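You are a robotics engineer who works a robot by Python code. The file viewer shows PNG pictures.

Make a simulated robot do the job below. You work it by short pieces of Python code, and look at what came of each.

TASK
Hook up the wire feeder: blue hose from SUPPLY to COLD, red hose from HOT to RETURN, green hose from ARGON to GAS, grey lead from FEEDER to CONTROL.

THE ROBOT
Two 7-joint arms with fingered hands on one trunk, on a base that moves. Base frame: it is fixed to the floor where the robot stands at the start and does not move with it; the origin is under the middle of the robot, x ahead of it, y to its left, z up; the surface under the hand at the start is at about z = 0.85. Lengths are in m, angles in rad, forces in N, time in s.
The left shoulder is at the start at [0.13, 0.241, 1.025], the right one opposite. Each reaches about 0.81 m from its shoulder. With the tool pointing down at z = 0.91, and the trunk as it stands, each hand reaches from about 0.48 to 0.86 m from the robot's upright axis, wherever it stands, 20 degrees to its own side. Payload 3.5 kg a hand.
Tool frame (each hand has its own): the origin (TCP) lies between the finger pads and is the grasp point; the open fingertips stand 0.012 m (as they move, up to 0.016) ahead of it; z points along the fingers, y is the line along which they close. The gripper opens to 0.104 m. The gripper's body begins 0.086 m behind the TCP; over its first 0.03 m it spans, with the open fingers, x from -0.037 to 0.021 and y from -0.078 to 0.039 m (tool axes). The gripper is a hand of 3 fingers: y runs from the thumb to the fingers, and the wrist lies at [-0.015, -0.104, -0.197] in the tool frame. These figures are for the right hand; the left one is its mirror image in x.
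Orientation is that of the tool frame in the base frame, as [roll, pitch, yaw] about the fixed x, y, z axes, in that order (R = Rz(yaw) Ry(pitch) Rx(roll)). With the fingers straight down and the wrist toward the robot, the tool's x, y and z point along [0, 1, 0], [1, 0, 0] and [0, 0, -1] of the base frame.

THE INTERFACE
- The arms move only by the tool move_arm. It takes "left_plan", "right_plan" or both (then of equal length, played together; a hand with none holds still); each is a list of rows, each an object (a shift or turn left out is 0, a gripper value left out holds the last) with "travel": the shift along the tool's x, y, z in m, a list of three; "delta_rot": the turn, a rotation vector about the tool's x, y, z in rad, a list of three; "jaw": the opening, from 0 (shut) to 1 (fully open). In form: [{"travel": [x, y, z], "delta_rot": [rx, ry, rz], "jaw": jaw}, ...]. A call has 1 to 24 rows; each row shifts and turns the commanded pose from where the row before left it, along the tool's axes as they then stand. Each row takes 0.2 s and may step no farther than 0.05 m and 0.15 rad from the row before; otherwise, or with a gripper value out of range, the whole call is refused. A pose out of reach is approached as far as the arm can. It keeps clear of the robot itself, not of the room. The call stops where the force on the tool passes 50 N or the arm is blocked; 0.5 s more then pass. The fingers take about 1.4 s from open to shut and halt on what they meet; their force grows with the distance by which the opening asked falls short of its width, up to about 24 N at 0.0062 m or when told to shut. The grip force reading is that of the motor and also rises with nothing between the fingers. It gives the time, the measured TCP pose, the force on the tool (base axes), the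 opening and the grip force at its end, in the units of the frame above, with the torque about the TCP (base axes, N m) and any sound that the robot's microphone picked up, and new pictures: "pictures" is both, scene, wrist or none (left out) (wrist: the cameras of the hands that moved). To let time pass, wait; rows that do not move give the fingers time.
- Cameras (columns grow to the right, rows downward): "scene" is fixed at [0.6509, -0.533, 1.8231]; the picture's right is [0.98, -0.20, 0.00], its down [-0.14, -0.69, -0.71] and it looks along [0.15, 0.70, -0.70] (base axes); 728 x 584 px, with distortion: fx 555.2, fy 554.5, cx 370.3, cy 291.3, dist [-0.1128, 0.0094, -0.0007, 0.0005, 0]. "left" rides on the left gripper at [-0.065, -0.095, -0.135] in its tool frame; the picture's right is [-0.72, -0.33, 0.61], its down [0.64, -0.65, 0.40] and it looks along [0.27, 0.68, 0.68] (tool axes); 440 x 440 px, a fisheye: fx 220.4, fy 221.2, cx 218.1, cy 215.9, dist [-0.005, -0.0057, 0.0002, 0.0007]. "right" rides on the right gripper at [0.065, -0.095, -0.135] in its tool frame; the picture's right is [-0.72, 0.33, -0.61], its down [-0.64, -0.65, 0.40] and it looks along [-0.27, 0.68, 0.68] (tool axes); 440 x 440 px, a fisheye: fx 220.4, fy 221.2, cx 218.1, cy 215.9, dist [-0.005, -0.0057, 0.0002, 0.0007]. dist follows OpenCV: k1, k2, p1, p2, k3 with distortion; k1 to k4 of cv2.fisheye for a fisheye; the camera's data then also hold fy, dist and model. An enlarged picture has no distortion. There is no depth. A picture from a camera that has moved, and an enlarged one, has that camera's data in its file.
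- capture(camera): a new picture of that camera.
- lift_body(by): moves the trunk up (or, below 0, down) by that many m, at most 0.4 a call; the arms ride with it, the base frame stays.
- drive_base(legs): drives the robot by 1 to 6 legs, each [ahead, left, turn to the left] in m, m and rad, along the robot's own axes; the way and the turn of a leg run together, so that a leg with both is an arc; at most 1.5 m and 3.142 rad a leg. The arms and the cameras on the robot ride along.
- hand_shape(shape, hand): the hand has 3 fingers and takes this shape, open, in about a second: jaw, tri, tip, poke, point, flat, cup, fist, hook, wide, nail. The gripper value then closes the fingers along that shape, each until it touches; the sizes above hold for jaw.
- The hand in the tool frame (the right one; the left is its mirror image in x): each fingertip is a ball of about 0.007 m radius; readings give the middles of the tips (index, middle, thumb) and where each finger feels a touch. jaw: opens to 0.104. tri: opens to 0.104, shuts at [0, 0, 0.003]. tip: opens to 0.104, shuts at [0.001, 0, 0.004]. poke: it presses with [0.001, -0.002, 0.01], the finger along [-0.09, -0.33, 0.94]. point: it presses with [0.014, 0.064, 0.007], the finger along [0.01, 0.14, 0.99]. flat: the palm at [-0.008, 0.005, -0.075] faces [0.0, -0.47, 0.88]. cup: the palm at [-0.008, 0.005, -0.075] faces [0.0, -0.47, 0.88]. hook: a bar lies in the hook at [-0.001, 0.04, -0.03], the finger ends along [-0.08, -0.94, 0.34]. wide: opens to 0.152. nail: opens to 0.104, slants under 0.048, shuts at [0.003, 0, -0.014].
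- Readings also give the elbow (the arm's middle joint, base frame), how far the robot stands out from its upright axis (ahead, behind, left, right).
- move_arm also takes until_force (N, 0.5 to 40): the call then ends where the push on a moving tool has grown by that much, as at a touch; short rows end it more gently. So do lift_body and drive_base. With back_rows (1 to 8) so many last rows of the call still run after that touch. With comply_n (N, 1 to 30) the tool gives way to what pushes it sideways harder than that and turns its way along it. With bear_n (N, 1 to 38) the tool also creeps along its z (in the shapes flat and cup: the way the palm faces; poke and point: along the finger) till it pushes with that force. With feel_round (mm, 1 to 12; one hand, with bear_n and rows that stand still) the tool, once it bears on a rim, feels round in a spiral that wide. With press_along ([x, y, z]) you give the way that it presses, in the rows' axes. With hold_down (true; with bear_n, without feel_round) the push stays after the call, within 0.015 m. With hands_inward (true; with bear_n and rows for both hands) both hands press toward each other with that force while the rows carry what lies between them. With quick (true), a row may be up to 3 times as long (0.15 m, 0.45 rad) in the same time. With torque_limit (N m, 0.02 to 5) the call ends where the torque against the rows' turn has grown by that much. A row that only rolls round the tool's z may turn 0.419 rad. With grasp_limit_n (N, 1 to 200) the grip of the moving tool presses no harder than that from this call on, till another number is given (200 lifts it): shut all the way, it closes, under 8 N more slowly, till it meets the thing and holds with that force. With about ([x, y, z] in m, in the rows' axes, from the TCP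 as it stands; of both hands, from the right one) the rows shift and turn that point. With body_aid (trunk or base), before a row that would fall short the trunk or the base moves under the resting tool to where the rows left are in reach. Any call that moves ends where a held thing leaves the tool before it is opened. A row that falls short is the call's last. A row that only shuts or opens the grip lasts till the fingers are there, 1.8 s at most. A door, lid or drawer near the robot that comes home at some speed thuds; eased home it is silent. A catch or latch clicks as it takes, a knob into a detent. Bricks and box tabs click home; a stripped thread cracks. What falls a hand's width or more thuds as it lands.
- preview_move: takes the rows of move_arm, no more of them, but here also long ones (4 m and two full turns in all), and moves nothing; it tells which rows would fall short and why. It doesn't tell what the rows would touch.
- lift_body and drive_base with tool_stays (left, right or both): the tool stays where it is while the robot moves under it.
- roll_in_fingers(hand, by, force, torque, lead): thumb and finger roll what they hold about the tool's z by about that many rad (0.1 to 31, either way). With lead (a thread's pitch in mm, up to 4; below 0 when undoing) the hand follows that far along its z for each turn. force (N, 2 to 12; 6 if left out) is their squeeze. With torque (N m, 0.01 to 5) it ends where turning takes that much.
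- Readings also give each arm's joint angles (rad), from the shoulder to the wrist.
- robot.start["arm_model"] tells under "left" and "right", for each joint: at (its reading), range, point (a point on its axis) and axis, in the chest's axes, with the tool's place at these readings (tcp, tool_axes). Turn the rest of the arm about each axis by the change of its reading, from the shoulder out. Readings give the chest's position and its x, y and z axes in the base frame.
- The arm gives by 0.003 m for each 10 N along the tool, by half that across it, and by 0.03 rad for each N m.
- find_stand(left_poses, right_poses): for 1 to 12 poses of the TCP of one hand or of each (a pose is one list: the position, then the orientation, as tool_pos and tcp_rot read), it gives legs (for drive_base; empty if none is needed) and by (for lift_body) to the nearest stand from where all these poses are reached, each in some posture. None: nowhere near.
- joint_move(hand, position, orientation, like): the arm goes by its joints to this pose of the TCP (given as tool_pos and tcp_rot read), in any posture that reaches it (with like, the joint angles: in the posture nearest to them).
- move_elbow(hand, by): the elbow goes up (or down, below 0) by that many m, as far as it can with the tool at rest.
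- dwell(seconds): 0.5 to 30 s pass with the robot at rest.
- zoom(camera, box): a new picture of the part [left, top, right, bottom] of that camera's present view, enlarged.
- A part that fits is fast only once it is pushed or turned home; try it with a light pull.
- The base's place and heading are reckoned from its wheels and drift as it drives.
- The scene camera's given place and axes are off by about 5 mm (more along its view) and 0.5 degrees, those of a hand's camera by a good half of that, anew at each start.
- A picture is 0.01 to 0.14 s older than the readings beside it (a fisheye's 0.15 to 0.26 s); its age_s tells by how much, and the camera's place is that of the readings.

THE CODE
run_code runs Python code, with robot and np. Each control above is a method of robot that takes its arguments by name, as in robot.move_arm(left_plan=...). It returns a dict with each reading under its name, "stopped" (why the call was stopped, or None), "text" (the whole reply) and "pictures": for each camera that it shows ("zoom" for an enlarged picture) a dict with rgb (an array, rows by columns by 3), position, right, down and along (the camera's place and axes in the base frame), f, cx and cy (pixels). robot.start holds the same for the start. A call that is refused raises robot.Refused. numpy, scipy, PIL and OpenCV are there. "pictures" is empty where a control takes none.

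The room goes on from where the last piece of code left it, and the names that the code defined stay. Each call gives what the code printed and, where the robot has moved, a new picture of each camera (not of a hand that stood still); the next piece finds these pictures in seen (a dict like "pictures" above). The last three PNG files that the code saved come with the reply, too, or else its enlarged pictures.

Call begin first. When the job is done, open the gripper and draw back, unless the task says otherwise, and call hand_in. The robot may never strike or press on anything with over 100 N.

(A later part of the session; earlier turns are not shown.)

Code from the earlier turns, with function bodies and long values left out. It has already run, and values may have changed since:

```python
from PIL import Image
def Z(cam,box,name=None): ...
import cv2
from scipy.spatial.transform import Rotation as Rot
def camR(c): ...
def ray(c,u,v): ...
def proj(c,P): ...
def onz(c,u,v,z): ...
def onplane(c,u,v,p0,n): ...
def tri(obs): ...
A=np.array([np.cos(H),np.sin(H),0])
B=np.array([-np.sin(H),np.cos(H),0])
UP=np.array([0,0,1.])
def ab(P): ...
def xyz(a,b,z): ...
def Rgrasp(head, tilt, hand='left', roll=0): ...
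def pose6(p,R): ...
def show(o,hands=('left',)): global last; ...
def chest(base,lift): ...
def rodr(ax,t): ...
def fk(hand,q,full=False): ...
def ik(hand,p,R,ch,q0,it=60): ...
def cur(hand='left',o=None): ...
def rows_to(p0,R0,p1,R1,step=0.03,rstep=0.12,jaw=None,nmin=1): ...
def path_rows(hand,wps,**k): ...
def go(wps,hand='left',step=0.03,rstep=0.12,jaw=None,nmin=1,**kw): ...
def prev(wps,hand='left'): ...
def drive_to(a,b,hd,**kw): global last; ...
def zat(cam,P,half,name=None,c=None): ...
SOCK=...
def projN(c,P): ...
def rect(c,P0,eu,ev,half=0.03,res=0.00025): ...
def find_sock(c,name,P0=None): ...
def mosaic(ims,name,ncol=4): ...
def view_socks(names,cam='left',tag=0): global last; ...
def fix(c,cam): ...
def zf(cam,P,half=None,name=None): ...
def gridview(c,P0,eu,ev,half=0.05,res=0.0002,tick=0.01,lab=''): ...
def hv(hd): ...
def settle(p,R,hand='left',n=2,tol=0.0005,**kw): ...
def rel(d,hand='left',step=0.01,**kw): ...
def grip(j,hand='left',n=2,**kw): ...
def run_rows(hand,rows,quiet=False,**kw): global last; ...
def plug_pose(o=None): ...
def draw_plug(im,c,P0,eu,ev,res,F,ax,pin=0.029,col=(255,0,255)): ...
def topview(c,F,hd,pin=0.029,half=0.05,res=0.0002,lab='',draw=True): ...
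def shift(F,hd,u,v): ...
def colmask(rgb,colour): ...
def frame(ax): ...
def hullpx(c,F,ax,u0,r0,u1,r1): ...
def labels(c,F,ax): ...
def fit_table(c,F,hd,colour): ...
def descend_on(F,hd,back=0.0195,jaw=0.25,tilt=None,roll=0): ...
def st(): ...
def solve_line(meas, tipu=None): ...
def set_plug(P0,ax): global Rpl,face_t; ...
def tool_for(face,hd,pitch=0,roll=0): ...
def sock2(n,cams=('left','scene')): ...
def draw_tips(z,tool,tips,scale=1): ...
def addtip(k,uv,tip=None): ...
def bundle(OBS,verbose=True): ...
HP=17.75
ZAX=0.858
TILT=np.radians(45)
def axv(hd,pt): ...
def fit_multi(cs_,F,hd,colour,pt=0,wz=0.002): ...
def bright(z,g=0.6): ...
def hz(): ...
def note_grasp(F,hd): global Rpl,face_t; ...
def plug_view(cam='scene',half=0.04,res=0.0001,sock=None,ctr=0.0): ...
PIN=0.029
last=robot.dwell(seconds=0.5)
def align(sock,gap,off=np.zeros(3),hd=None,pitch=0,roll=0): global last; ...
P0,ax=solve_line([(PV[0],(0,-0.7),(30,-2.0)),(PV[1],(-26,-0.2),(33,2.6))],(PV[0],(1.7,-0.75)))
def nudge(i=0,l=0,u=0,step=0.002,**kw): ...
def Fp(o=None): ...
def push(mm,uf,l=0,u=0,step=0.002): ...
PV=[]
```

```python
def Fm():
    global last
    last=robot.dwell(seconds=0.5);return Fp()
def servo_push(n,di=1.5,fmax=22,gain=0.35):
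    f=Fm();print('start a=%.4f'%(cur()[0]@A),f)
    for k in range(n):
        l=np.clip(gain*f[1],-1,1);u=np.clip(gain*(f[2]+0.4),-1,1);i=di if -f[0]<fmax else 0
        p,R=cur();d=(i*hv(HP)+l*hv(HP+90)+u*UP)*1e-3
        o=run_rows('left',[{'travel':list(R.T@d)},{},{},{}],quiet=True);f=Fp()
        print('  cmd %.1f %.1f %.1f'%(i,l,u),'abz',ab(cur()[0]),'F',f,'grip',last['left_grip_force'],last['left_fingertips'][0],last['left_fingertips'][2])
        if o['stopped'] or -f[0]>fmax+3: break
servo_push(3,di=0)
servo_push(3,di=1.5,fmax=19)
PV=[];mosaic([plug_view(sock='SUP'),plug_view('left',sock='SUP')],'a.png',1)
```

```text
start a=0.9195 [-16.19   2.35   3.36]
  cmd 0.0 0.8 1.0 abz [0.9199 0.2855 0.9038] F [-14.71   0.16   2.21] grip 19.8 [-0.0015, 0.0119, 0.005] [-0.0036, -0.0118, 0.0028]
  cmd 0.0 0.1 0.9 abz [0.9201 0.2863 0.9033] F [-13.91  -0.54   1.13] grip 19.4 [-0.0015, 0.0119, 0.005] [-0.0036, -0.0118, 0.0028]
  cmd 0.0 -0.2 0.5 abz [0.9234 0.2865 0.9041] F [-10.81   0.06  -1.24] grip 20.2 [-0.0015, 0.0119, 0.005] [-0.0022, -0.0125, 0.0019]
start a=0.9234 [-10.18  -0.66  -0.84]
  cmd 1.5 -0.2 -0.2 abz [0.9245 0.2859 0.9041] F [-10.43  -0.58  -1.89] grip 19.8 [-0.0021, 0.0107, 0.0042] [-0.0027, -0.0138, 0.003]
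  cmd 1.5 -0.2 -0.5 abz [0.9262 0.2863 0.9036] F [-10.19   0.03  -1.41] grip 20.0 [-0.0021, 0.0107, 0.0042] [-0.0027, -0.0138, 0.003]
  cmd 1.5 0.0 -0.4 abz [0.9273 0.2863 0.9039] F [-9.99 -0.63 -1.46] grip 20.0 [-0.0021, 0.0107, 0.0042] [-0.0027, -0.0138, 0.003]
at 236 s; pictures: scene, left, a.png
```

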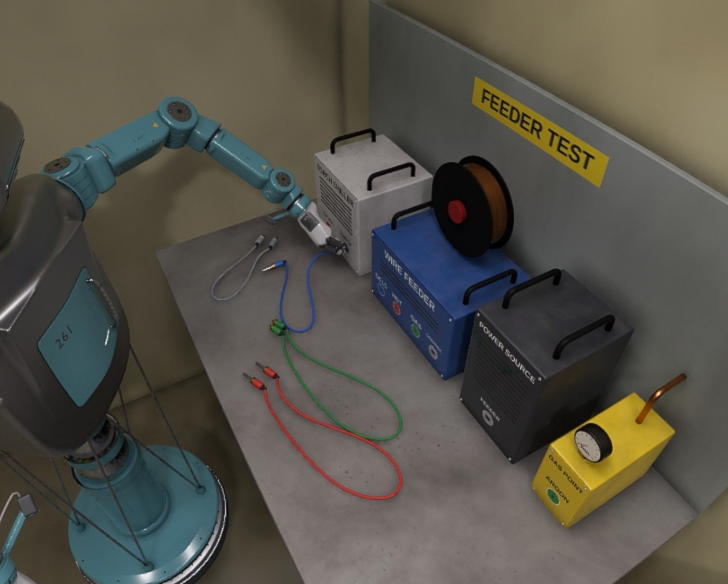

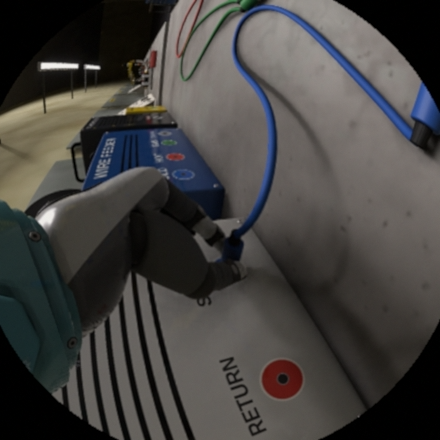

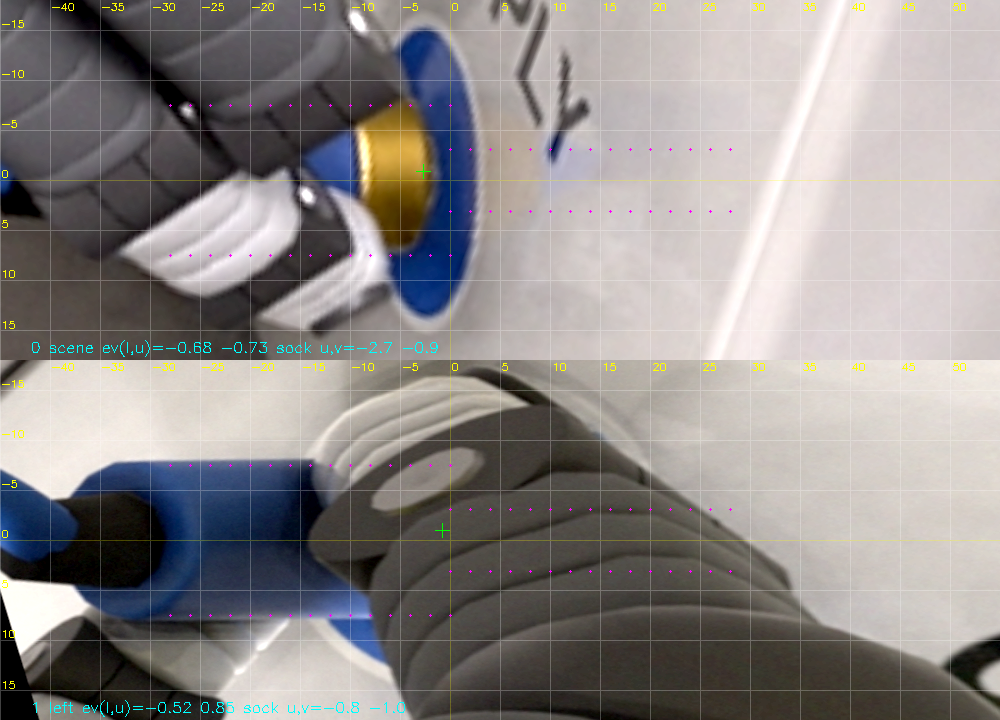

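```python
servo_push(6,di=1.2,fmax=15)
PV=[];mosaic([plug_view(sock='SUP'),plug_view('left',sock='SUP')],'a.png',1)
```

```text
start a=0.9273 [-10.04   0.44  -1.04]
>> ['heard: snap']
  cmd 1.2 0.2 -0.2 abz [0.9272 0.2862 0.9035] F [-9.63 -0.26 -1.29] grip 19.9 [-0.0021, 0.0107, 0.0042] [-0.0027, -0.0138, 0.003]
  cmd 1.2 -0.1 -0.3 abz [0.9292 0.2868 0.905 ] F [-11.08  -0.27  -1.06] grip 20.3 [-0.0021, 0.0107, 0.0042] [-0.0027, -0.0138, 0.003]
  cmd 1.2 -0.1 -0.2 abz [0.9294 0.2869 0.9049] F [-12.39  -0.34  -0.49] grip 19.6 [-0.0021, 0.0107, 0.0042] [-0.0027, -0.0138, 0.003]
  cmd 1.2 -0.1 -0.0 abz [0.9295 0.2868 0.9048] F [-13.67   1.31  -0.17] grip 19.5 [-0.0021, 0.0107, 0.0042] [-0.0027, -0.0138, 0.003]
  cmd 1.2 0.5 0.1 abz [0.9297 0.2868 0.9047] F [-16.01   1.59   0.26] grip 20.3 [-0.0021, 0.0107, 0.0042] [-0.0027, -0.0138, 0.003]
  cmd 0.0 0.6 0.2 abz [0.9297 0.2868 0.9047] F [-16.19   1.29   0.71] grip 20.0 [-0.0021, 0.0107, 0.0042] [-0.0027, -0.0138, 0.003]
at 242 s; pictures: scene, a.png
```

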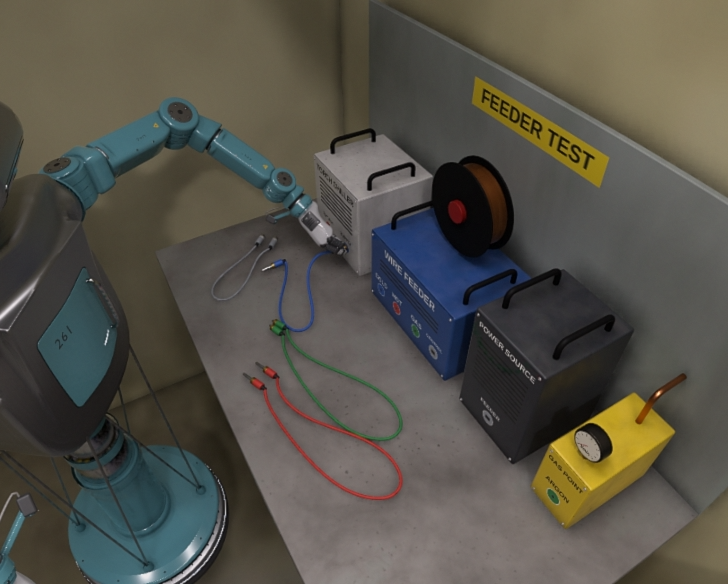

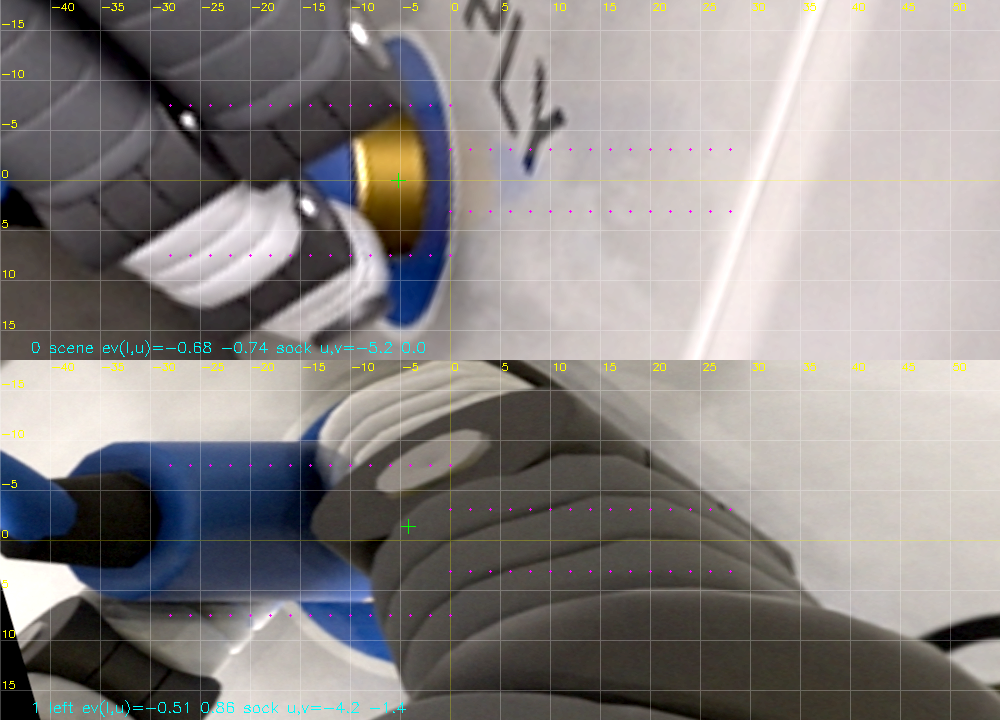

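```python
def cmd(i,l=0,u=0,n=1,still=3,**kw):
    p,R=cur();d=(i*hv(HP)+l*hv(HP+90)+u*UP)*1e-3
    o=run_rows('left',[{'travel':list(R.T@d/n)}]*n+[{}]*still,quiet=True,**kw);print('  abz',ab(cur()[0]),'F',Fp(),'grip',last['left_grip_force']);return o
def pull_test(target=2.5):
    f=Fp()
    for k in range(8):
        if f[0]>target-0.7: break
        cmd(-np.clip((target-f[0])*0.4,0.8,4),np.clip(0.3*f[1],-1,1),np.clip(0.3*(f[2]+.4),-1,1),n=2);f=Fp()
    cmd(f[0]*0.45)
def release():
    grip(0.3)
    cmd(-4,0,0,still=0);cmd(-10,0,45,n=5,still=1)
pull_test();release()
zf('scene',SOCK['SUP']-0.02*A,None,'a.png');zf('left',SOCK['SUP']-0.02*A,50,'b.png')
```

```text
abz [0.9292 0.2871 0.9048] F [-9.77 -1.9  -1.37] grip 19.7
  abz [0.9281 0.2874 0.9039] F [-2.41 -1.44 -2.74] grip 20.0
  abz [0.9285 0.2871 0.9028] F [-1.29 -1.01 -1.38] grip 20.3
  abz [0.9283 0.2871 0.9029] F [ 0.45 -1.34 -3.1 ] grip 20.1
  abz [0.928  0.2853 0.9028] F [ 2.23 -0.16 -0.53] grip 20.1
  abz [0.928  0.2853 0.9027] F [0.52 0.   0.37] grip 8.7
t 250.4 stopped: None
left pos [0.8014 0.5494 0.9021] ab [0.9285 0.2862 0.9021] rot [3.13, -0.711, 0.246] F [0.5, -0.5, -0.3] M [-0.02, -0.03, -0.01] gap 0.0316 grip 0.1 q [1.752, 1.203, -2.278, 1.443, -0.058, 0.138, 0.7]
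[[0.0, 0.0235, 0.0041], [0.0089, -0.0038, -0.048], [-0.0004, -0.0232, 0.0034]] {}
  abz [0.9249 0.2875 0.9028] F [ 0.53  0.35 -0.3 ] grip 0.0
  abz [0.9141 0.2863 0.9483] F [ 0.23 -0.6  -0.6 ] grip 0.0
at 252 s; pictures: scene, left, a.png, b.png
```

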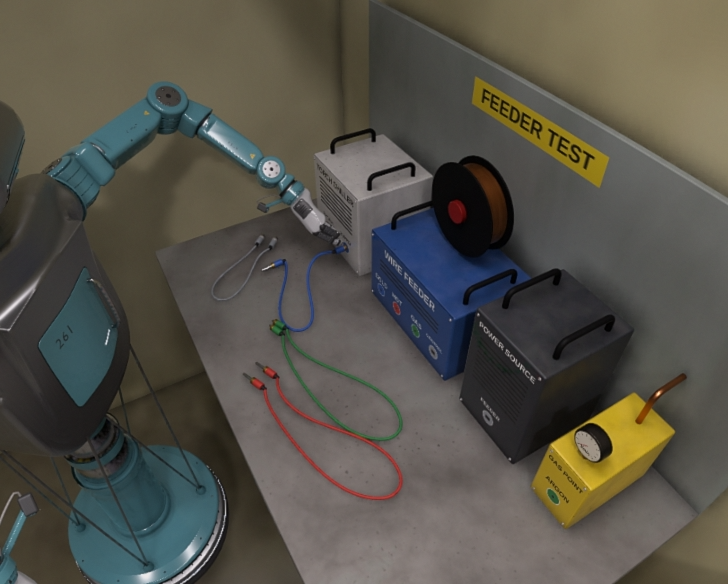

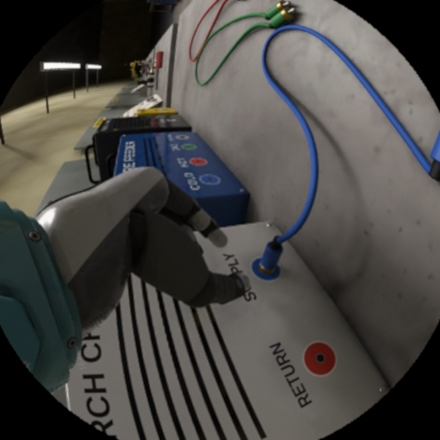

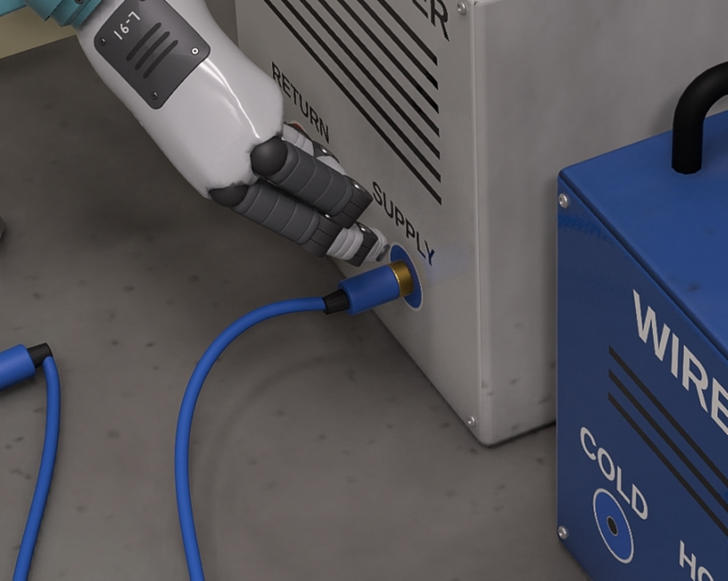

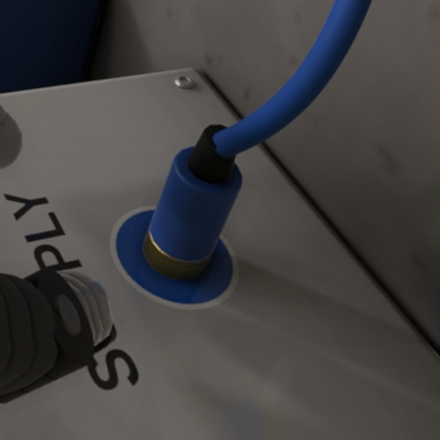

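```python
def tablemap(name='a.png',a0=0.48,a1=0.96,b0=-0.62,b1=0.62,res=0.001,z=0.853):
    c=fix(robot.capture(camera='scene')['pictures']['scene'],'scene')
    aa=np.arange(a1,a0,-res);bb=np.arange(b1,b0,-res)
    P=aa[:,None,None]*A+bb[None,:,None]*B+z*UP
    uv=projN(c,P).astype(np.float32);im=cv2.remap(np.ascontiguousarray(c['rgb']),uv[...,0],uv[...,1],cv2.INTER_CUBIC)
    for ctr in np.arange(b0+0.15,b1,0.24):
        zz=fix(zat('scene',xyz(0.72,ctr,z),130,None,c),'scene');uv=projN(zz,P).astype(np.float32);h,w=zz['rgb'].shape[:2]
        m=(uv[...,0]>2)&(uv[...,0]<w-3)&(uv[...,1]>2)&(uv[...,1]<h-3)
        im[m]=cv2.remap(np.ascontiguousarray(zz['rgb']),uv[...,0],uv[...,1],cv2.INTER_LINEAR)[m]
    im=np.clip(255*(im/255.)**0.75,0,255).astype(np.uint8);ov=im.copy()
    for a in np.arange(np.ceil(a0*10),a1*10)/10: y=int((a1-a)/res);cv2.line(ov,(0,y),(im.shape[1],y),(255,255,255),1)
    for b in np.arange(np.ceil(b0*10),b1*10)/10: x=int((b1-b)/res);cv2.line(ov,(x,0),(x,im.shape[0]),(255,255,255),1)
    im=cv2.addWeighted(im,0.75,ov,0.25,0)
    for a in np.arange(np.ceil(a0*10),a1*10)/10: cv2.putText(im,'%.1f'%a,(2,int((a1-a)/res)-2),0,0.4,(255,255,0))
    for b in np.arange(np.ceil(b0*10),b1*10)/10: cv2.putText(im,'%.1f'%b,(int((b1-b)/res)+2,im.shape[0]-4),0,0.4,(255,255,0))
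    Image.fromarray(im).save(name)
go([(xyz(0.86,0.33,0.98),Rgrasp(np.radians(20),np.radians(25))),(xyz(0.78,0.42,0.98),Rgrasp(np.radians(20),np.radians(10)))])
tablemap()
```

```text
t 254.6 stopped: None
left pos [0.62   0.6321 0.9798] ab [0.7799 0.4191 0.9798] rot [3.135, -0.172, 0.347] F [0.8, 0.2, 0.4] M [0.0, 0.0, -0.01] gap 0.0315 grip 0.1 q [2.224, 1.824, -2.182, 1.766, -1.21, 1.056, 1.963]
at 255 s; pictures: scene, left, a.png
```

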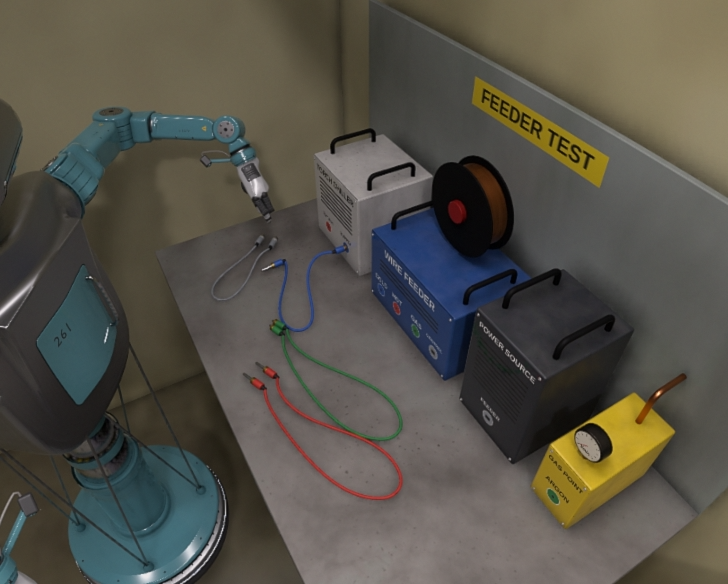

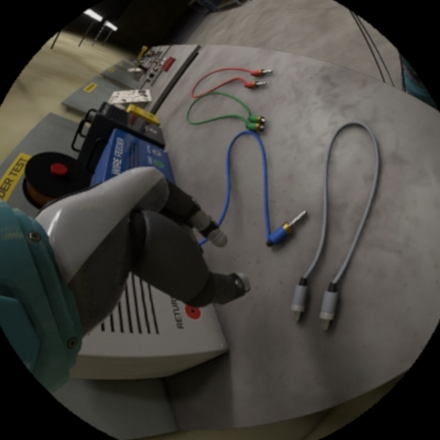

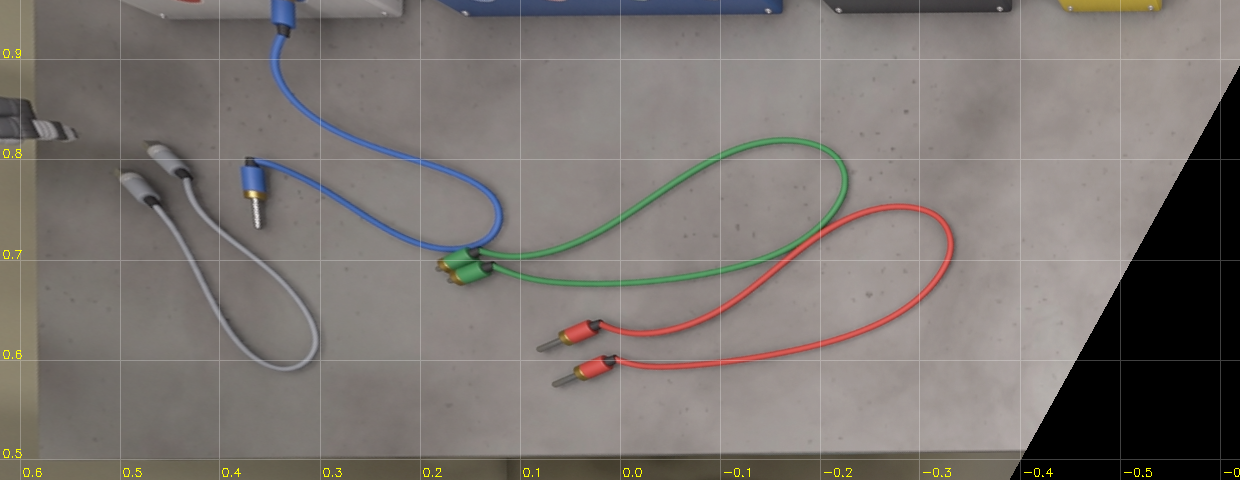

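```python
F=xyz(0.762,0.365,ZAX);hd=203
zl0=zf('left',F-0.01*hv(hd),37);zs0=zf('scene',F)
F,hd=fit_multi([zl0,zs0],F,hd,'blue')
mosaic([topview(z,F,hd) for z in (zl0,zs0)],'a.png',3)
C=F-0.014*hv(hd);C[2]=0.8635;piv=F-0.038*hv(hd);piv[2]=C[2]
def turned(dang,dz=0): 
    Rz=Rot.from_euler('z',dang,degrees=True).as_matrix();return piv+Rz@(C-piv)+[0,0,dz],Rgrasp(np.radians(hd-180+dang),0)
o=prev([turned(0,0.04),turned(0),turned(-40),turned(-85)])
```

```text
fit [ 3.246  -5.8465 -4.4857 -0.3223 -7.605 ] scores [0.63 0.63] F [0.618  0.5696 0.8557] [0.7594 0.36   0.8557] hd 198.5143049253191
PREVIEW every row is in reach
left fingertips at the last pose, as now bent (base frame): [[0.623, 0.597, 0.859], [0.651, 0.599, 0.91], [0.665, 0.615, 0.86]]
at 255 s; pictures: scene, a.png
```

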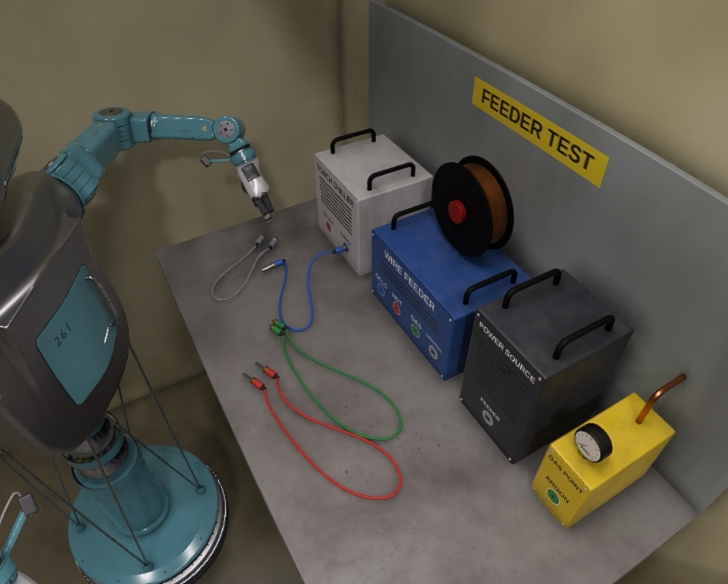

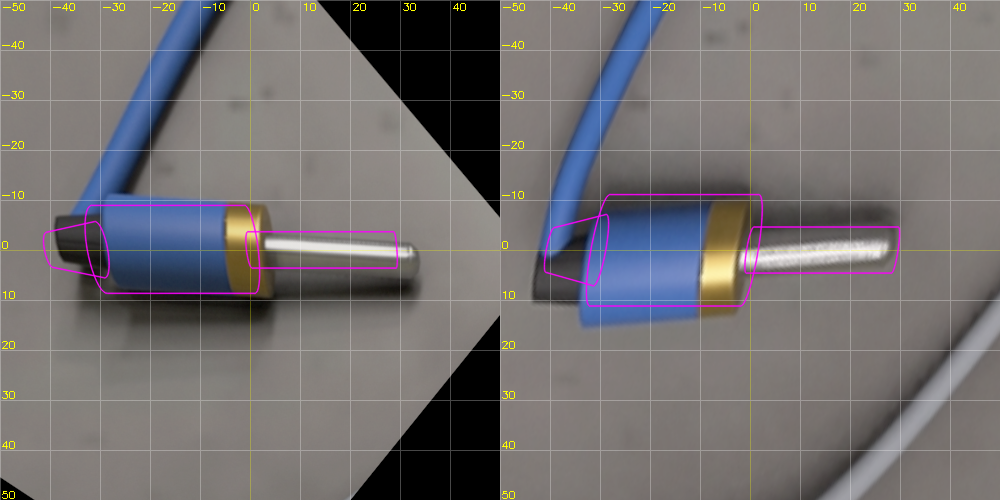

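```python
go([turned(0,0.06),turned(0,0.025)],jaw=0.3,quiet=True)
p,R=turned(0,-0.005);o=go([(p,R)],step=0.003,until_force=2.5);ims=[hz()]
zt=cur()[0][2];C[2]=zt;piv[2]=zt
grip(0.0,grasp_limit_n=7,n=3);ims.append(hz())
o=go([turned(0,0.003),turned(-20,0.003),turned(-40,0.003),turned(-60,0.003),turned(-85,0.003)],rstep=0.08);st();ims.append(hz())
if not o['stopped']:
    rel([0,0,-0.003],step=0.002,until_force=2.5,quiet=True);grip(0.3);ims.append(hz());rel([0,0,0.06])
mosaic(ims,'b.png',4);tablemap()
```

```text
t 258.8 stopped: stopped in row 10 (left hand): the force on the tool changed by as much as was asked; the commanded pose now lies on the row's line, as far along as the tool got
left pos [0.6318 0.5741 0.8629] ab [0.7739 0.3602 0.8629] rot [3.14, 0.003, 0.322] F [0.1, -0.1, 0.4] M [-0.04, 0.0, 0.01] gap 0.0315 grip 0.0 q [1.808, 1.443, -2.276, 1.571, -0.759, 0.705, 1.728]
t 259.9 stopped: None
left pos [0.6321 0.5739 0.8633] ab [0.7742 0.36   0.8633] rot [3.139, 0.003, 0.322] F [0.7, -1.4, 1.5] M [0.0, 0.01, -0.01] gap 0.0065 grip 7.3 q [1.81, 1.443, -2.276, 1.571, -0.759, 0.705, 1.73]
[[-0.0001, 0.0136, 0.0041], [0.0082, -0.0047, -0.0468], [-0.0005, -0.0151, 0.0042]] {'left_touch': [[-0.001, 0.0096, 0.0084], None, [0.0002, -0.0074, 0.0044]]}
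t 264.9 stopped: None
left pos [0.6464 0.6047 0.8658] ab [0.797  0.3851 0.8658] rot [-3.137, 0.003, -1.165] F [0.4, -0.2, -0.1] M [0.0, -0.02, 0.01] gap 0.0095 grip 7.1 q [1.581, 0.951, -2.086, 0.909, -0.906, 1.632, 0.483]
0.0095 7.1 [[-0.0006, 0.0117, 0.0044], [0.009, -0.0025, -0.0598], [0.0003, -0.0138, 0.0034]] [[-0.0007, 0.0071, 0.0036], None, [0.0, -0.0098, 0.0034]] None
t 267.3 stopped: None
left pos [0.6448 0.603  0.8621] ab [0.7949 0.384  0.8621] rot [-3.137, 0.003, -1.163] F [-0.1, 0.0, 0.7] M [-0.02, 0.01, 0.01] gap 0.0325 grip 0.0 q [1.574, 0.949, -2.084, 0.908, -0.904, 1.627, 0.482]
[[0.0001, 0.0243, 0.0037], [0.0088, -0.004, -0.0468], [0.0002, -0.0237, 0.0026]] {'left_touch': [[-0.0027, 0.0275, 0.0123], None, None]}
t 268.9 stopped: None
left pos [0.6468 0.6045 0.9232] ab [0.7973 0.3848 0.9232] rot [-3.134, 0.002, -1.162] F [0.2, 0.0, 0.0] M [0.0, -0.02, 0.0] gap 0.0298 grip 0.0 q [1.7, 1.016, -2.061, 1.009, -0.944, 1.721, 0.565]
at 269 s; pictures: scene, left, b.png, a.png
```

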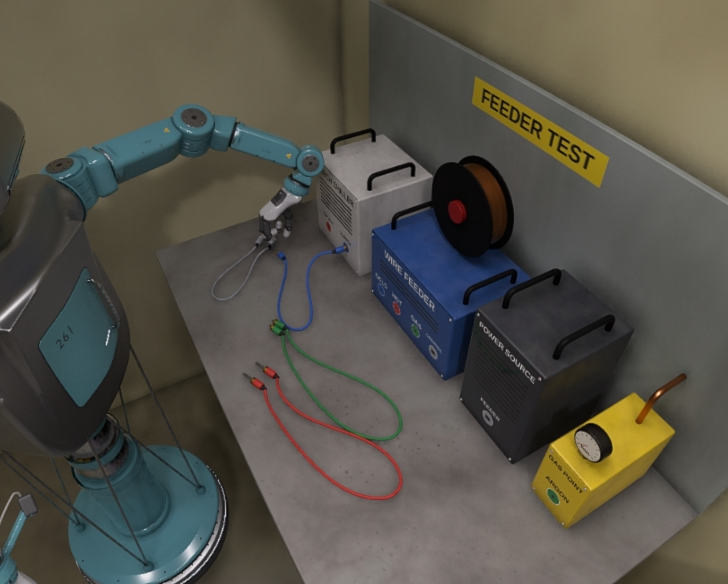

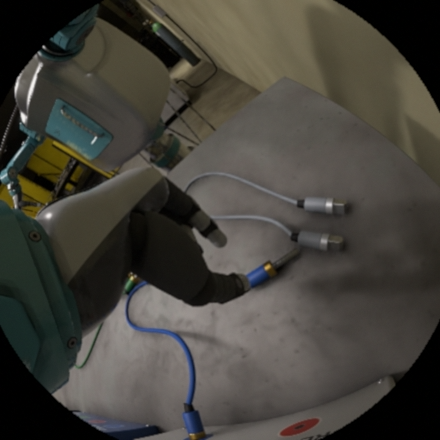

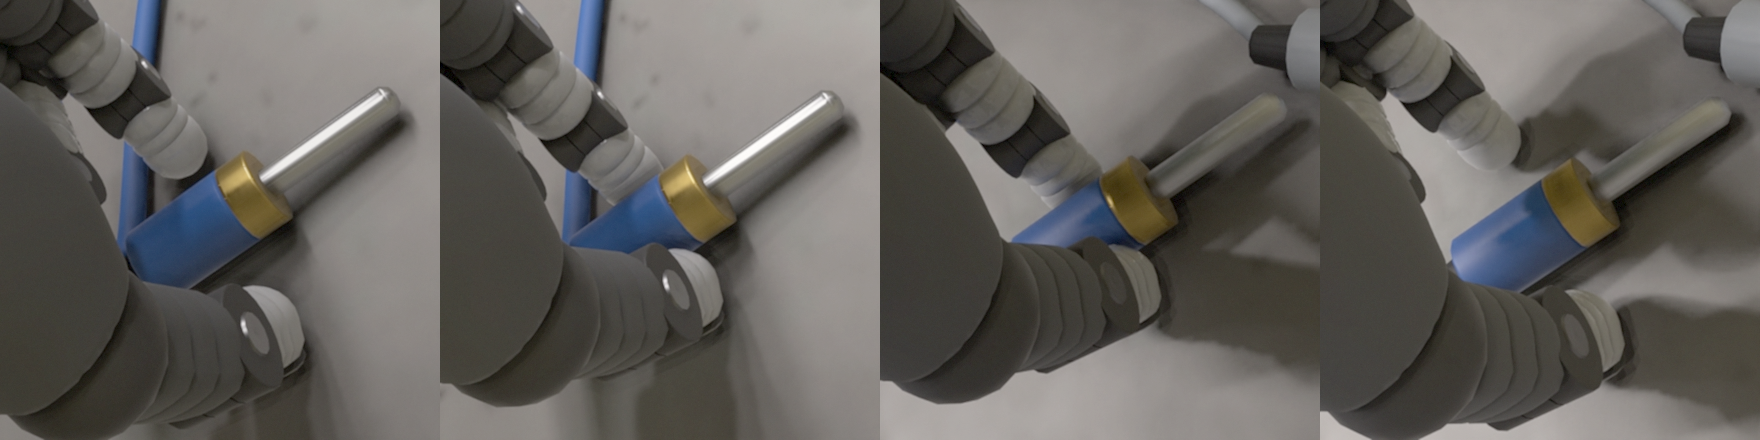

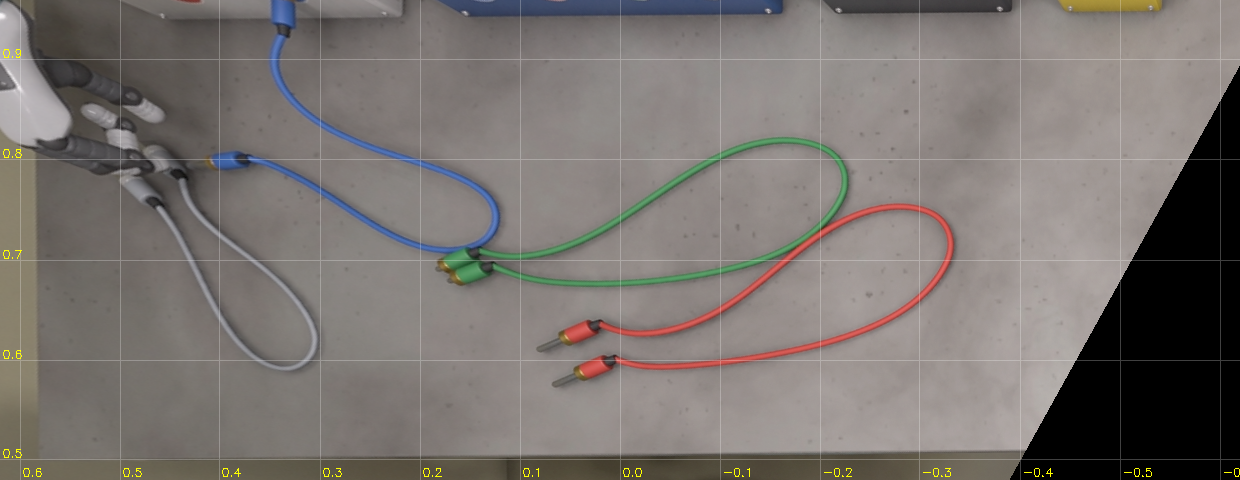

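```python
def jm(p,R,like,hand='left'):
    v=pose6(p,R);o=robot.joint_move(hand=hand,position=v[:3],orientation=v[3:],like=like);show(o,(hand,));return o
QP=[1.7,0.85,-2.15,1.75,0.6,-1.45,1.25]
go([(xyz(0.74,0.37,0.98),Rgrasp(np.radians(-40),0)),(xyz(0.70,0.33,1.0),Rgrasp(np.radians(20),np.radians(30)))])
jm(xyz(0.72,0.33,1.0),Rgrasp(np.radians(75),np.radians(25)),QP)
last=robot.dwell(seconds=0.6)
F=xyz(0.794,0.40,ZAX);hd=112
zl0=zf('left',F-0.01*hv(hd),37);zs0=zf('scene',F)
F,hd=fit_multi([zl0,zs0],F,hd,'blue')
mosaic([topview(z,F,hd) for z in (zl0,zs0)],'a.png',3)
```

```text
t 272.2 stopped: None
left pos [0.5696 0.5227 0.9995] ab [0.6993 0.3297 0.9995] rot [3.141, -0.522, 0.349] F [-0.1, -0.5, 0.0] M [-0.02, -0.01, 0.04] gap 0.0298 grip 0.0 q [1.929, 1.981, -1.981, 2.482, -1.934, 0.744, 2.601]
Traceback (most recent call last):
  File "code49", line 6, in <module>
    jm(xyz(0.72,0.33,1.0),Rgrasp(np.radians(75),np.radians(25)),QP)
    ~~^^^^^^^^^^^^^^^^^^^^^^^^^^^^^^^^^^^^^^^^^^^^^^^^^^^^^^^^^^^^^
  File "code49", line 3, in jm
    v=pose6(p,R);o=robot.joint_move(hand=hand,position=v[:3],orientation=v[3:],like=like);show(o,(hand,));return o
                   ~~~~~~~~~~~~~~~~^^^^^^^^^^^^^^^^^^^^^^^^^^^^^^^^^^^^^^^^^^^^^^^^^^^^^^
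Refused: it found no way there; nothing moved
at 272 s; pictures: scene, left
```

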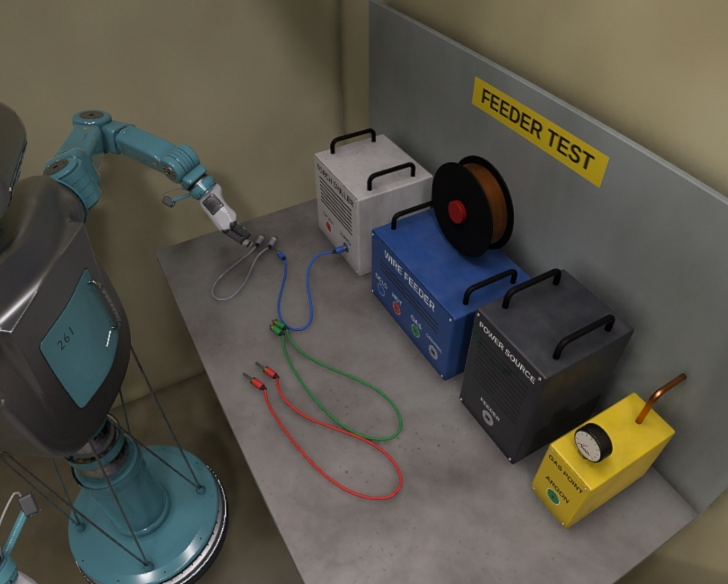

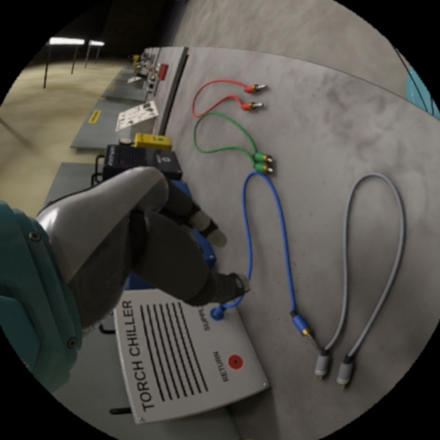

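```python
def chest_now(): return np.array(last['chest position']),np.array(last['chest axes']).T
def jpath(q1,hand='left',n=12,q0=None):
    q0=np.array(last[hand+'_joint angles']) if q0 is None else np.array(q0);ch=chest_now();out=[]
    for s_ in np.linspace(0,1,n+1):
        T,RT,pts,_=fk(hand,q0+(np.array(q1)-q0)*s_,True);p=ch[0]+ch[1]@T;R=ch[1]@RT;W=pts@ch[1].T+ch[0]
        out.append((p,R));print('%.2f'%s_,'tcp',ab(p),'wrist',ab(W[5]),'elbow',ab(W[3]))
    return out
q1,e,m,_=ik('left',xyz(0.72,0.33,1.0),Rgrasp(np.radians(75),np.radians(25)),chest_now(),QP);print(q1,e,m)
print(ab(cur()[0]));jp=jpath(q1,n=8)
```

```text
[ 1.263   1.5256 -1.3418  2.5133  0.6393 -1.4864  0.9528] 0.016152469111544044 0.0
[0.6993 0.3297 0.9995]
0.00 tcp [0.6984 0.3298 0.9975] wrist [0.6086 0.4303 1.176 ] elbow [0.4552 0.6639 1.1911]
0.12 tcp [0.6783 0.2614 1.039 ] wrist [0.6109 0.4201 1.1816] elbow [0.4699 0.6608 1.2037]
0.25 tcp [0.675  0.2144 1.0933] wrist [0.6126 0.4083 1.1856] elbow [0.4853 0.656  1.2137]
0.38 tcp [0.6946 0.1922 1.142 ] wrist [0.6135 0.3955 1.1881] elbow [0.501  0.6497 1.221 ]
0.50 tcp [0.7317 0.1935 1.1665] wrist [0.6135 0.3821 1.1893] elbow [0.5168 0.6422 1.2255]
0.62 tcp [0.7707 0.2137 1.1557] wrist [0.6126 0.3683 1.1892] elbow [0.5321 0.6337 1.227 ]
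0.75 tcp [0.7915 0.2472 1.1119] wrist [0.6107 0.3545 1.1881] elbow [0.5468 0.6244 1.2257]
0.88 tcp [0.7787 0.2894 1.0515] wrist [0.6078 0.341  1.1862] elbow [0.5604 0.6146 1.2217]
1.00 tcp [0.7301 0.3367 0.999 ] wrist [0.6041 0.3282 1.1836] elbow [0.5727 0.6046 1.2149]
at 272 s; pictures: none, as the robot has not moved
```

```python
pt_,Rt_=xyz(0.78,0.33,0.97),Rgrasp(np.radians(80),np.radians(25))
q1,e,m,_=ik('left',pt_,Rt_,chest_now(),QP);print(q1,e,m);jp=jpath(q1,n=5)
if e<0.002 and max(p@A for p,R in jp)<0.87:
    jm(pt_,Rt_,[float(v) for v in q1])
    last=robot.dwell(seconds=0.6)
    F=xyz(0.794,0.40,ZAX);hd=112
    zl0=zf('left',F-0.01*hv(hd),37);zs0=zf('scene',F)
    F,hd=fit_multi([zl0],F,hd,'blue',wz=0.02)
    mosaic([topview(z,F,hd) for z in (zl0,zs0)],'a.png',3)
```

```text
[ 1.2254  1.4224 -1.3622  2.2916  0.5901 -1.4074  0.9398] 1.2421430842726427e-16 0.22170020530342027
0.00 tcp [0.6984 0.3298 0.9975] wrist [0.6086 0.4303 1.176 ] elbow [0.4552 0.6639 1.1911]
0.20 tcp [0.6873 0.2366 1.0611] wrist [0.6231 0.4147 1.1804] elbow [0.4848 0.6561 1.211 ]
0.40 tcp [0.7273 0.1958 1.1305] wrist [0.6358 0.3937 1.1804] elbow [0.5154 0.6429 1.2221]
0.60 tcp [0.8    0.2113 1.1391] wrist [0.6457 0.3691 1.1759] elbow [0.5447 0.6257 1.2237]
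0.80 tcp [0.836  0.2648 1.0662] wrist [0.6522 0.3426 1.1672] elbow [0.571  0.606  1.2158]
1.00 tcp [0.78 0.33 0.97] wrist [0.6552 0.316  1.1551] elbow [0.5923 0.5851 1.1993]
t 275.8 stopped: None
left pos [0.6463 0.5477 0.9703] ab [0.7799 0.3307 0.9703] rot [3.141, -0.438, 1.394] F [0.4, -0.8, -0.4] M [0.01, 0.0, 0.01] gap 0.0297 grip 0.1 q [1.272, 1.426, -1.405, 2.293, 0.595, -1.407, 0.941]
fit [ 0.9257  3.2026  1.1921 -0.2921 -4.1052] scores [0.9] F [0.6415 0.6199 0.8566] [0.7968 0.4011 0.8566] hd 113.19208785440219
at 276 s; pictures: scene, left, a.png
```

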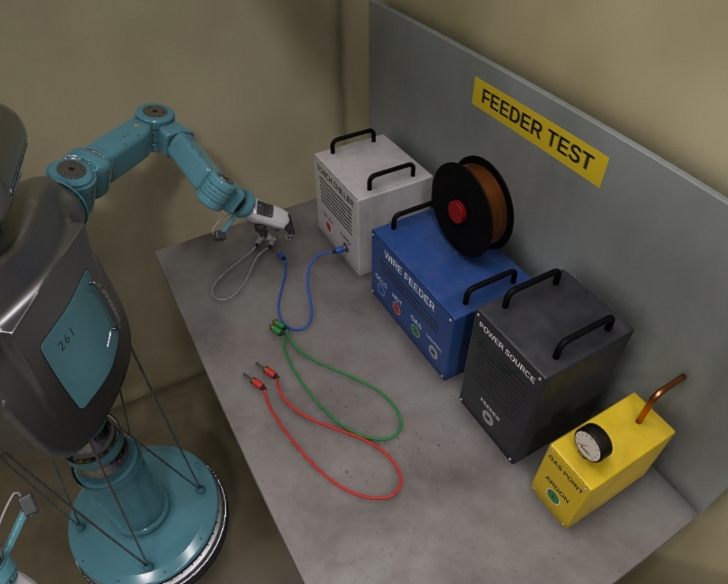

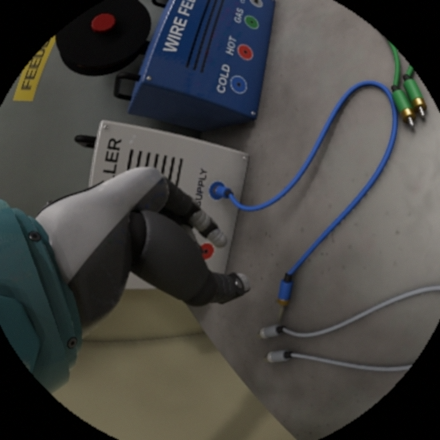

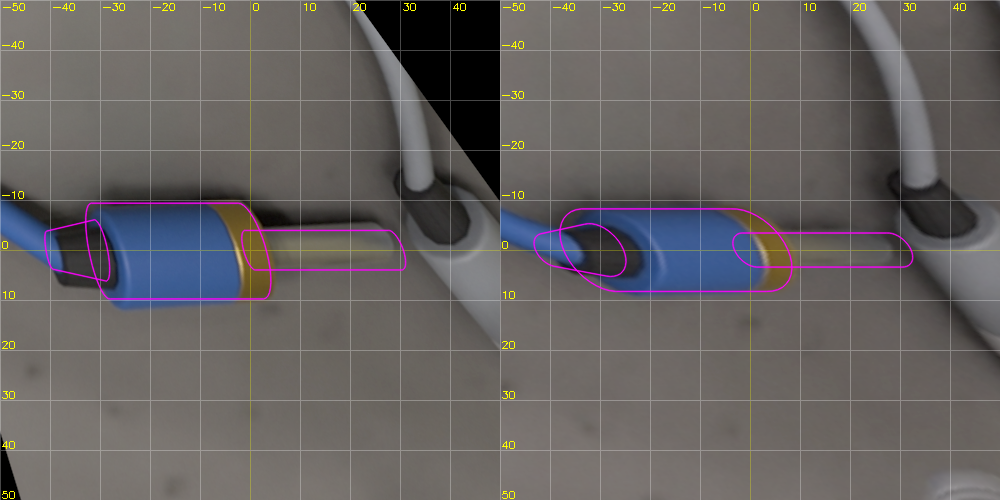

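```python
def pick(F,hd,back=0.0165,jaw=0.25,lim=8):
    Rg=Rgrasp(np.radians(hd),TILT);G=F-back*hv(hd)
    o=go([(np.r_[G[:2],0.92],Rg)],jaw=jaw,quiet=True)
    if o['stopped']: return None
    o=descend_on(F,hd,back=back,jaw=jaw)
    z=cur()[0][2]
    ims=[hz()]
    if z>0.8632: print('touched too high',z);mosaic(ims,'b.png');return None
    rel([0,0,-0.001],quiet=True)
    grip(0.0,grasp_limit_n=lim,n=3);ims.append(hz())
    note_grasp(F,hd)
    o=rel([0,0,0.012],step=0.004,quiet=True);st();ims.append(hz())
    global last
    last=robot.dwell(seconds=1.5);st();ims.append(hz());mosaic(ims,'b.png',4)
    return o
F=shift(F,hd,0.3,0.3);F[2]=0.8575;hd=113
o=prev([(F-0.0165*hv(hd)+[0,0,0.06],Rgrasp(np.radians(hd),TILT)),(F-0.0165*hv(hd),None)])
if 'fall short' not in o['text']: pick(F,hd)
```

```text
PREVIEW every row is in reach
left fingertips at the last pose, as now bent (base frame): [[0.668, 0.616, 0.854], [0.655, 0.578, 0.897], [0.626, 0.597, 0.855]]
settled err mm [-0.6844  0.2717  1.7   ] rot deg [-0.2933  0.3427  0.0721] [1.145, 1.04, -1.52, 1.822, 0.464, -1.888, 1.232]
t 282.6 stopped: stopped in row 10 (left hand): the force on the tool changed by as much as was asked; the commanded pose now lies on the row's line, as far along as the tool got
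left pos [0.6476 0.6035 0.8597] ab [0.7978 0.3836 0.8597] rot [-3.131, -0.783, 1.966] F [-0.3, -0.2, 0.3] M [0.01, -0.02, 0.0] gap 0.0262 grip 7.1 q [1.1, 1.005, -1.529, 1.759, 0.436, -1.845, 1.258]
off mm -1.3095736595213483 -1.0821652150048717
t 283.8 stopped: stopped in row 1 (left hand): the held thing left the tool; the commanded pose is now the measured one
left pos [0.6469 0.6037 0.8615] ab [0.7972 0.384  0.8615] rot [-3.134, -0.781, 1.97] F [-0.9, 0.5, 1.6] M [0.05, -0.01, 0.02] gap 0.0251 grip 0.0 q [1.1, 1.005, -1.527, 1.761, 0.435, -1.848, 1.258]
t 284.9 stopped: None
left pos [0.6474 0.6039 0.8618] ab [0.7977 0.3841 0.8618] rot [-3.136, -0.781, 1.972] F [0.7, 1.0, 2.5] M [0.07, -0.02, 0.02] gap 0.0092 grip 7.7 q [1.1, 1.005, -1.529, 1.761, 0.435, -1.848, 1.258]
[[0.0006, 0.0119, 0.0039], [0.0091, -0.0034, -0.0491], [-0.0001, -0.012, 0.0036]] {'left_touch': [[-0.001, 0.0104, 0.0065], None, [0.0002, -0.007, 0.003]]}
face in tool [ 0.0174 -0.0012 -0.0042]
0.0103 4.2 [[-0.0003, 0.0136, 0.0048], [0.0092, -0.0029, -0.0547], [0.0002, -0.0126, 0.0025]] [[0.0005, 0.0091, 0.0043], None, [0.0002, -0.007, 0.0029]] None
0.0103 3.5 [[-0.0003, 0.0136, 0.0048], [0.0092, -0.0029, -0.0547], [0.0002, -0.0126, 0.0025]] [[-0.0003, 0.0093, 0.0041], None, [0.0001, -0.0068, 0.0038]] [0.0, 0.1, -0.22]
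at 288 s; pictures: scene, left, b.png
```

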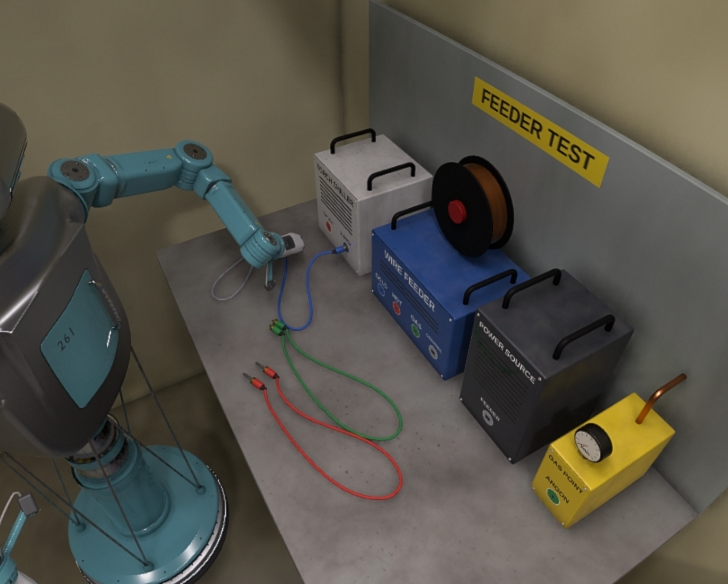

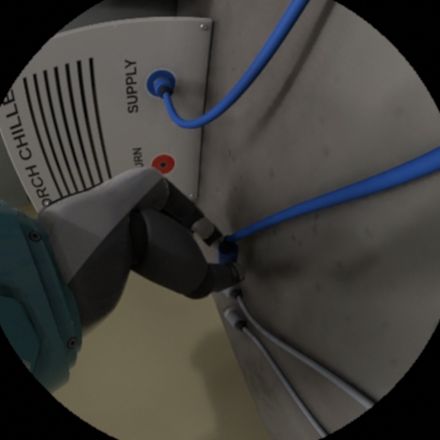

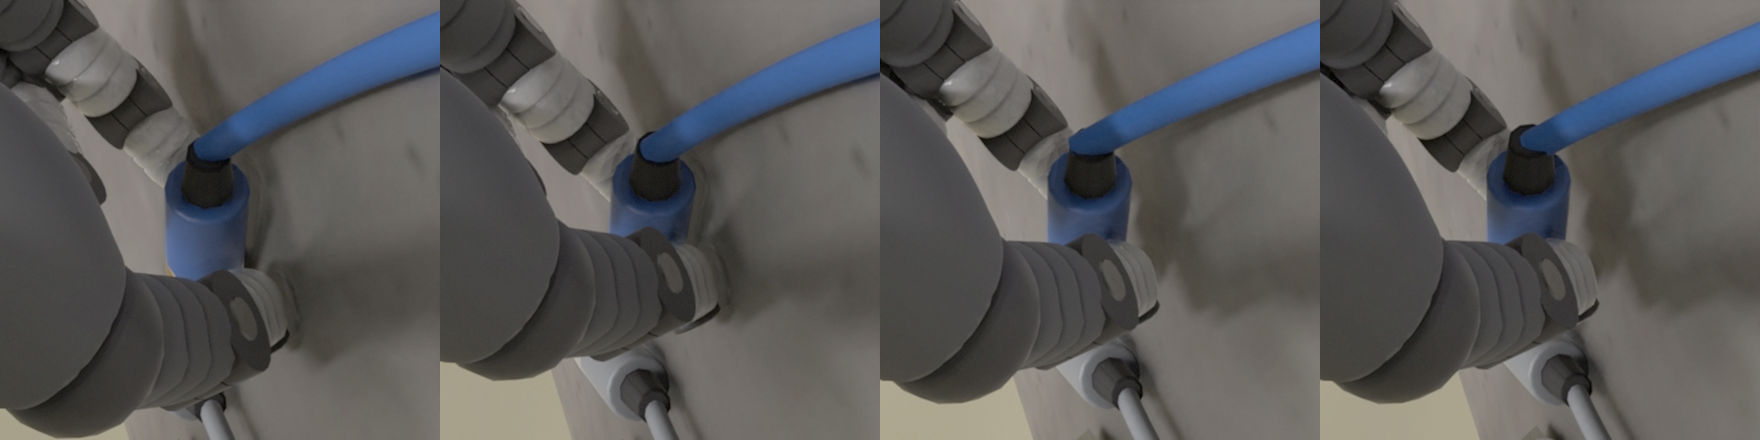

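```python
def carry(wps,step=0.012,rstep=0.08):
    for a,b,z,h in wps:
        o=go([(xyz(a,b,z),Rgrasp(np.radians(h),TILT))],step=step,rstep=rstep,quiet=True)
        print((a,b,z,h),np.round(last['left_joint angles'],2),Fp());st()
        if o['stopped']: return False
    return True
ok=carry([(0.80,0.375,0.915,110),(0.825,0.28,0.925,65),(0.835,0.19,0.915,35)])
Image.fromarray(hz()).save('b.png');tablemap()
```

```text
(0.8, 0.375, 0.915, 110) [ 1.18  1.06 -1.48  1.9   0.46 -1.94  1.16] [0.31 0.32 0.2 ]
0.0099 3.6 [[0.0006, 0.0134, 0.0033], [0.0092, -0.0029, -0.0547], [0.0016, -0.014, 0.0033]] [[0.0002, 0.008, 0.0042], None, [0.0, -0.0074, 0.0033]] None
(0.825, 0.28, 0.925, 65) [ 1.24  1.14 -1.6   2.1   0.2  -1.44  0.78] [0.79 0.17 0.5 ]
0.0116 3.4 [[0.0006, 0.0134, 0.0033], [0.0092, -0.0029, -0.0547], [-0.0004, -0.014, 0.0026]] [[-0.0002, 0.0086, 0.0043], None, [-0.0006, -0.0077, 0.0037]] None
(0.835, 0.19, 0.915, 35) [ 1.3   1.11 -1.66  2.    0.17 -0.94  0.51] [-0.4  -0.61  0.1 ]
0.01 3.4 [[0.0006, 0.0134, 0.0033], [0.0092, -0.0029, -0.0547], [-0.0001, -0.0139, 0.0032]] [[0.0002, 0.0087, 0.0045], None, [-0.0004, -0.0078, 0.0031]] None
at 293 s; pictures: scene, left, b.png, a.png
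```

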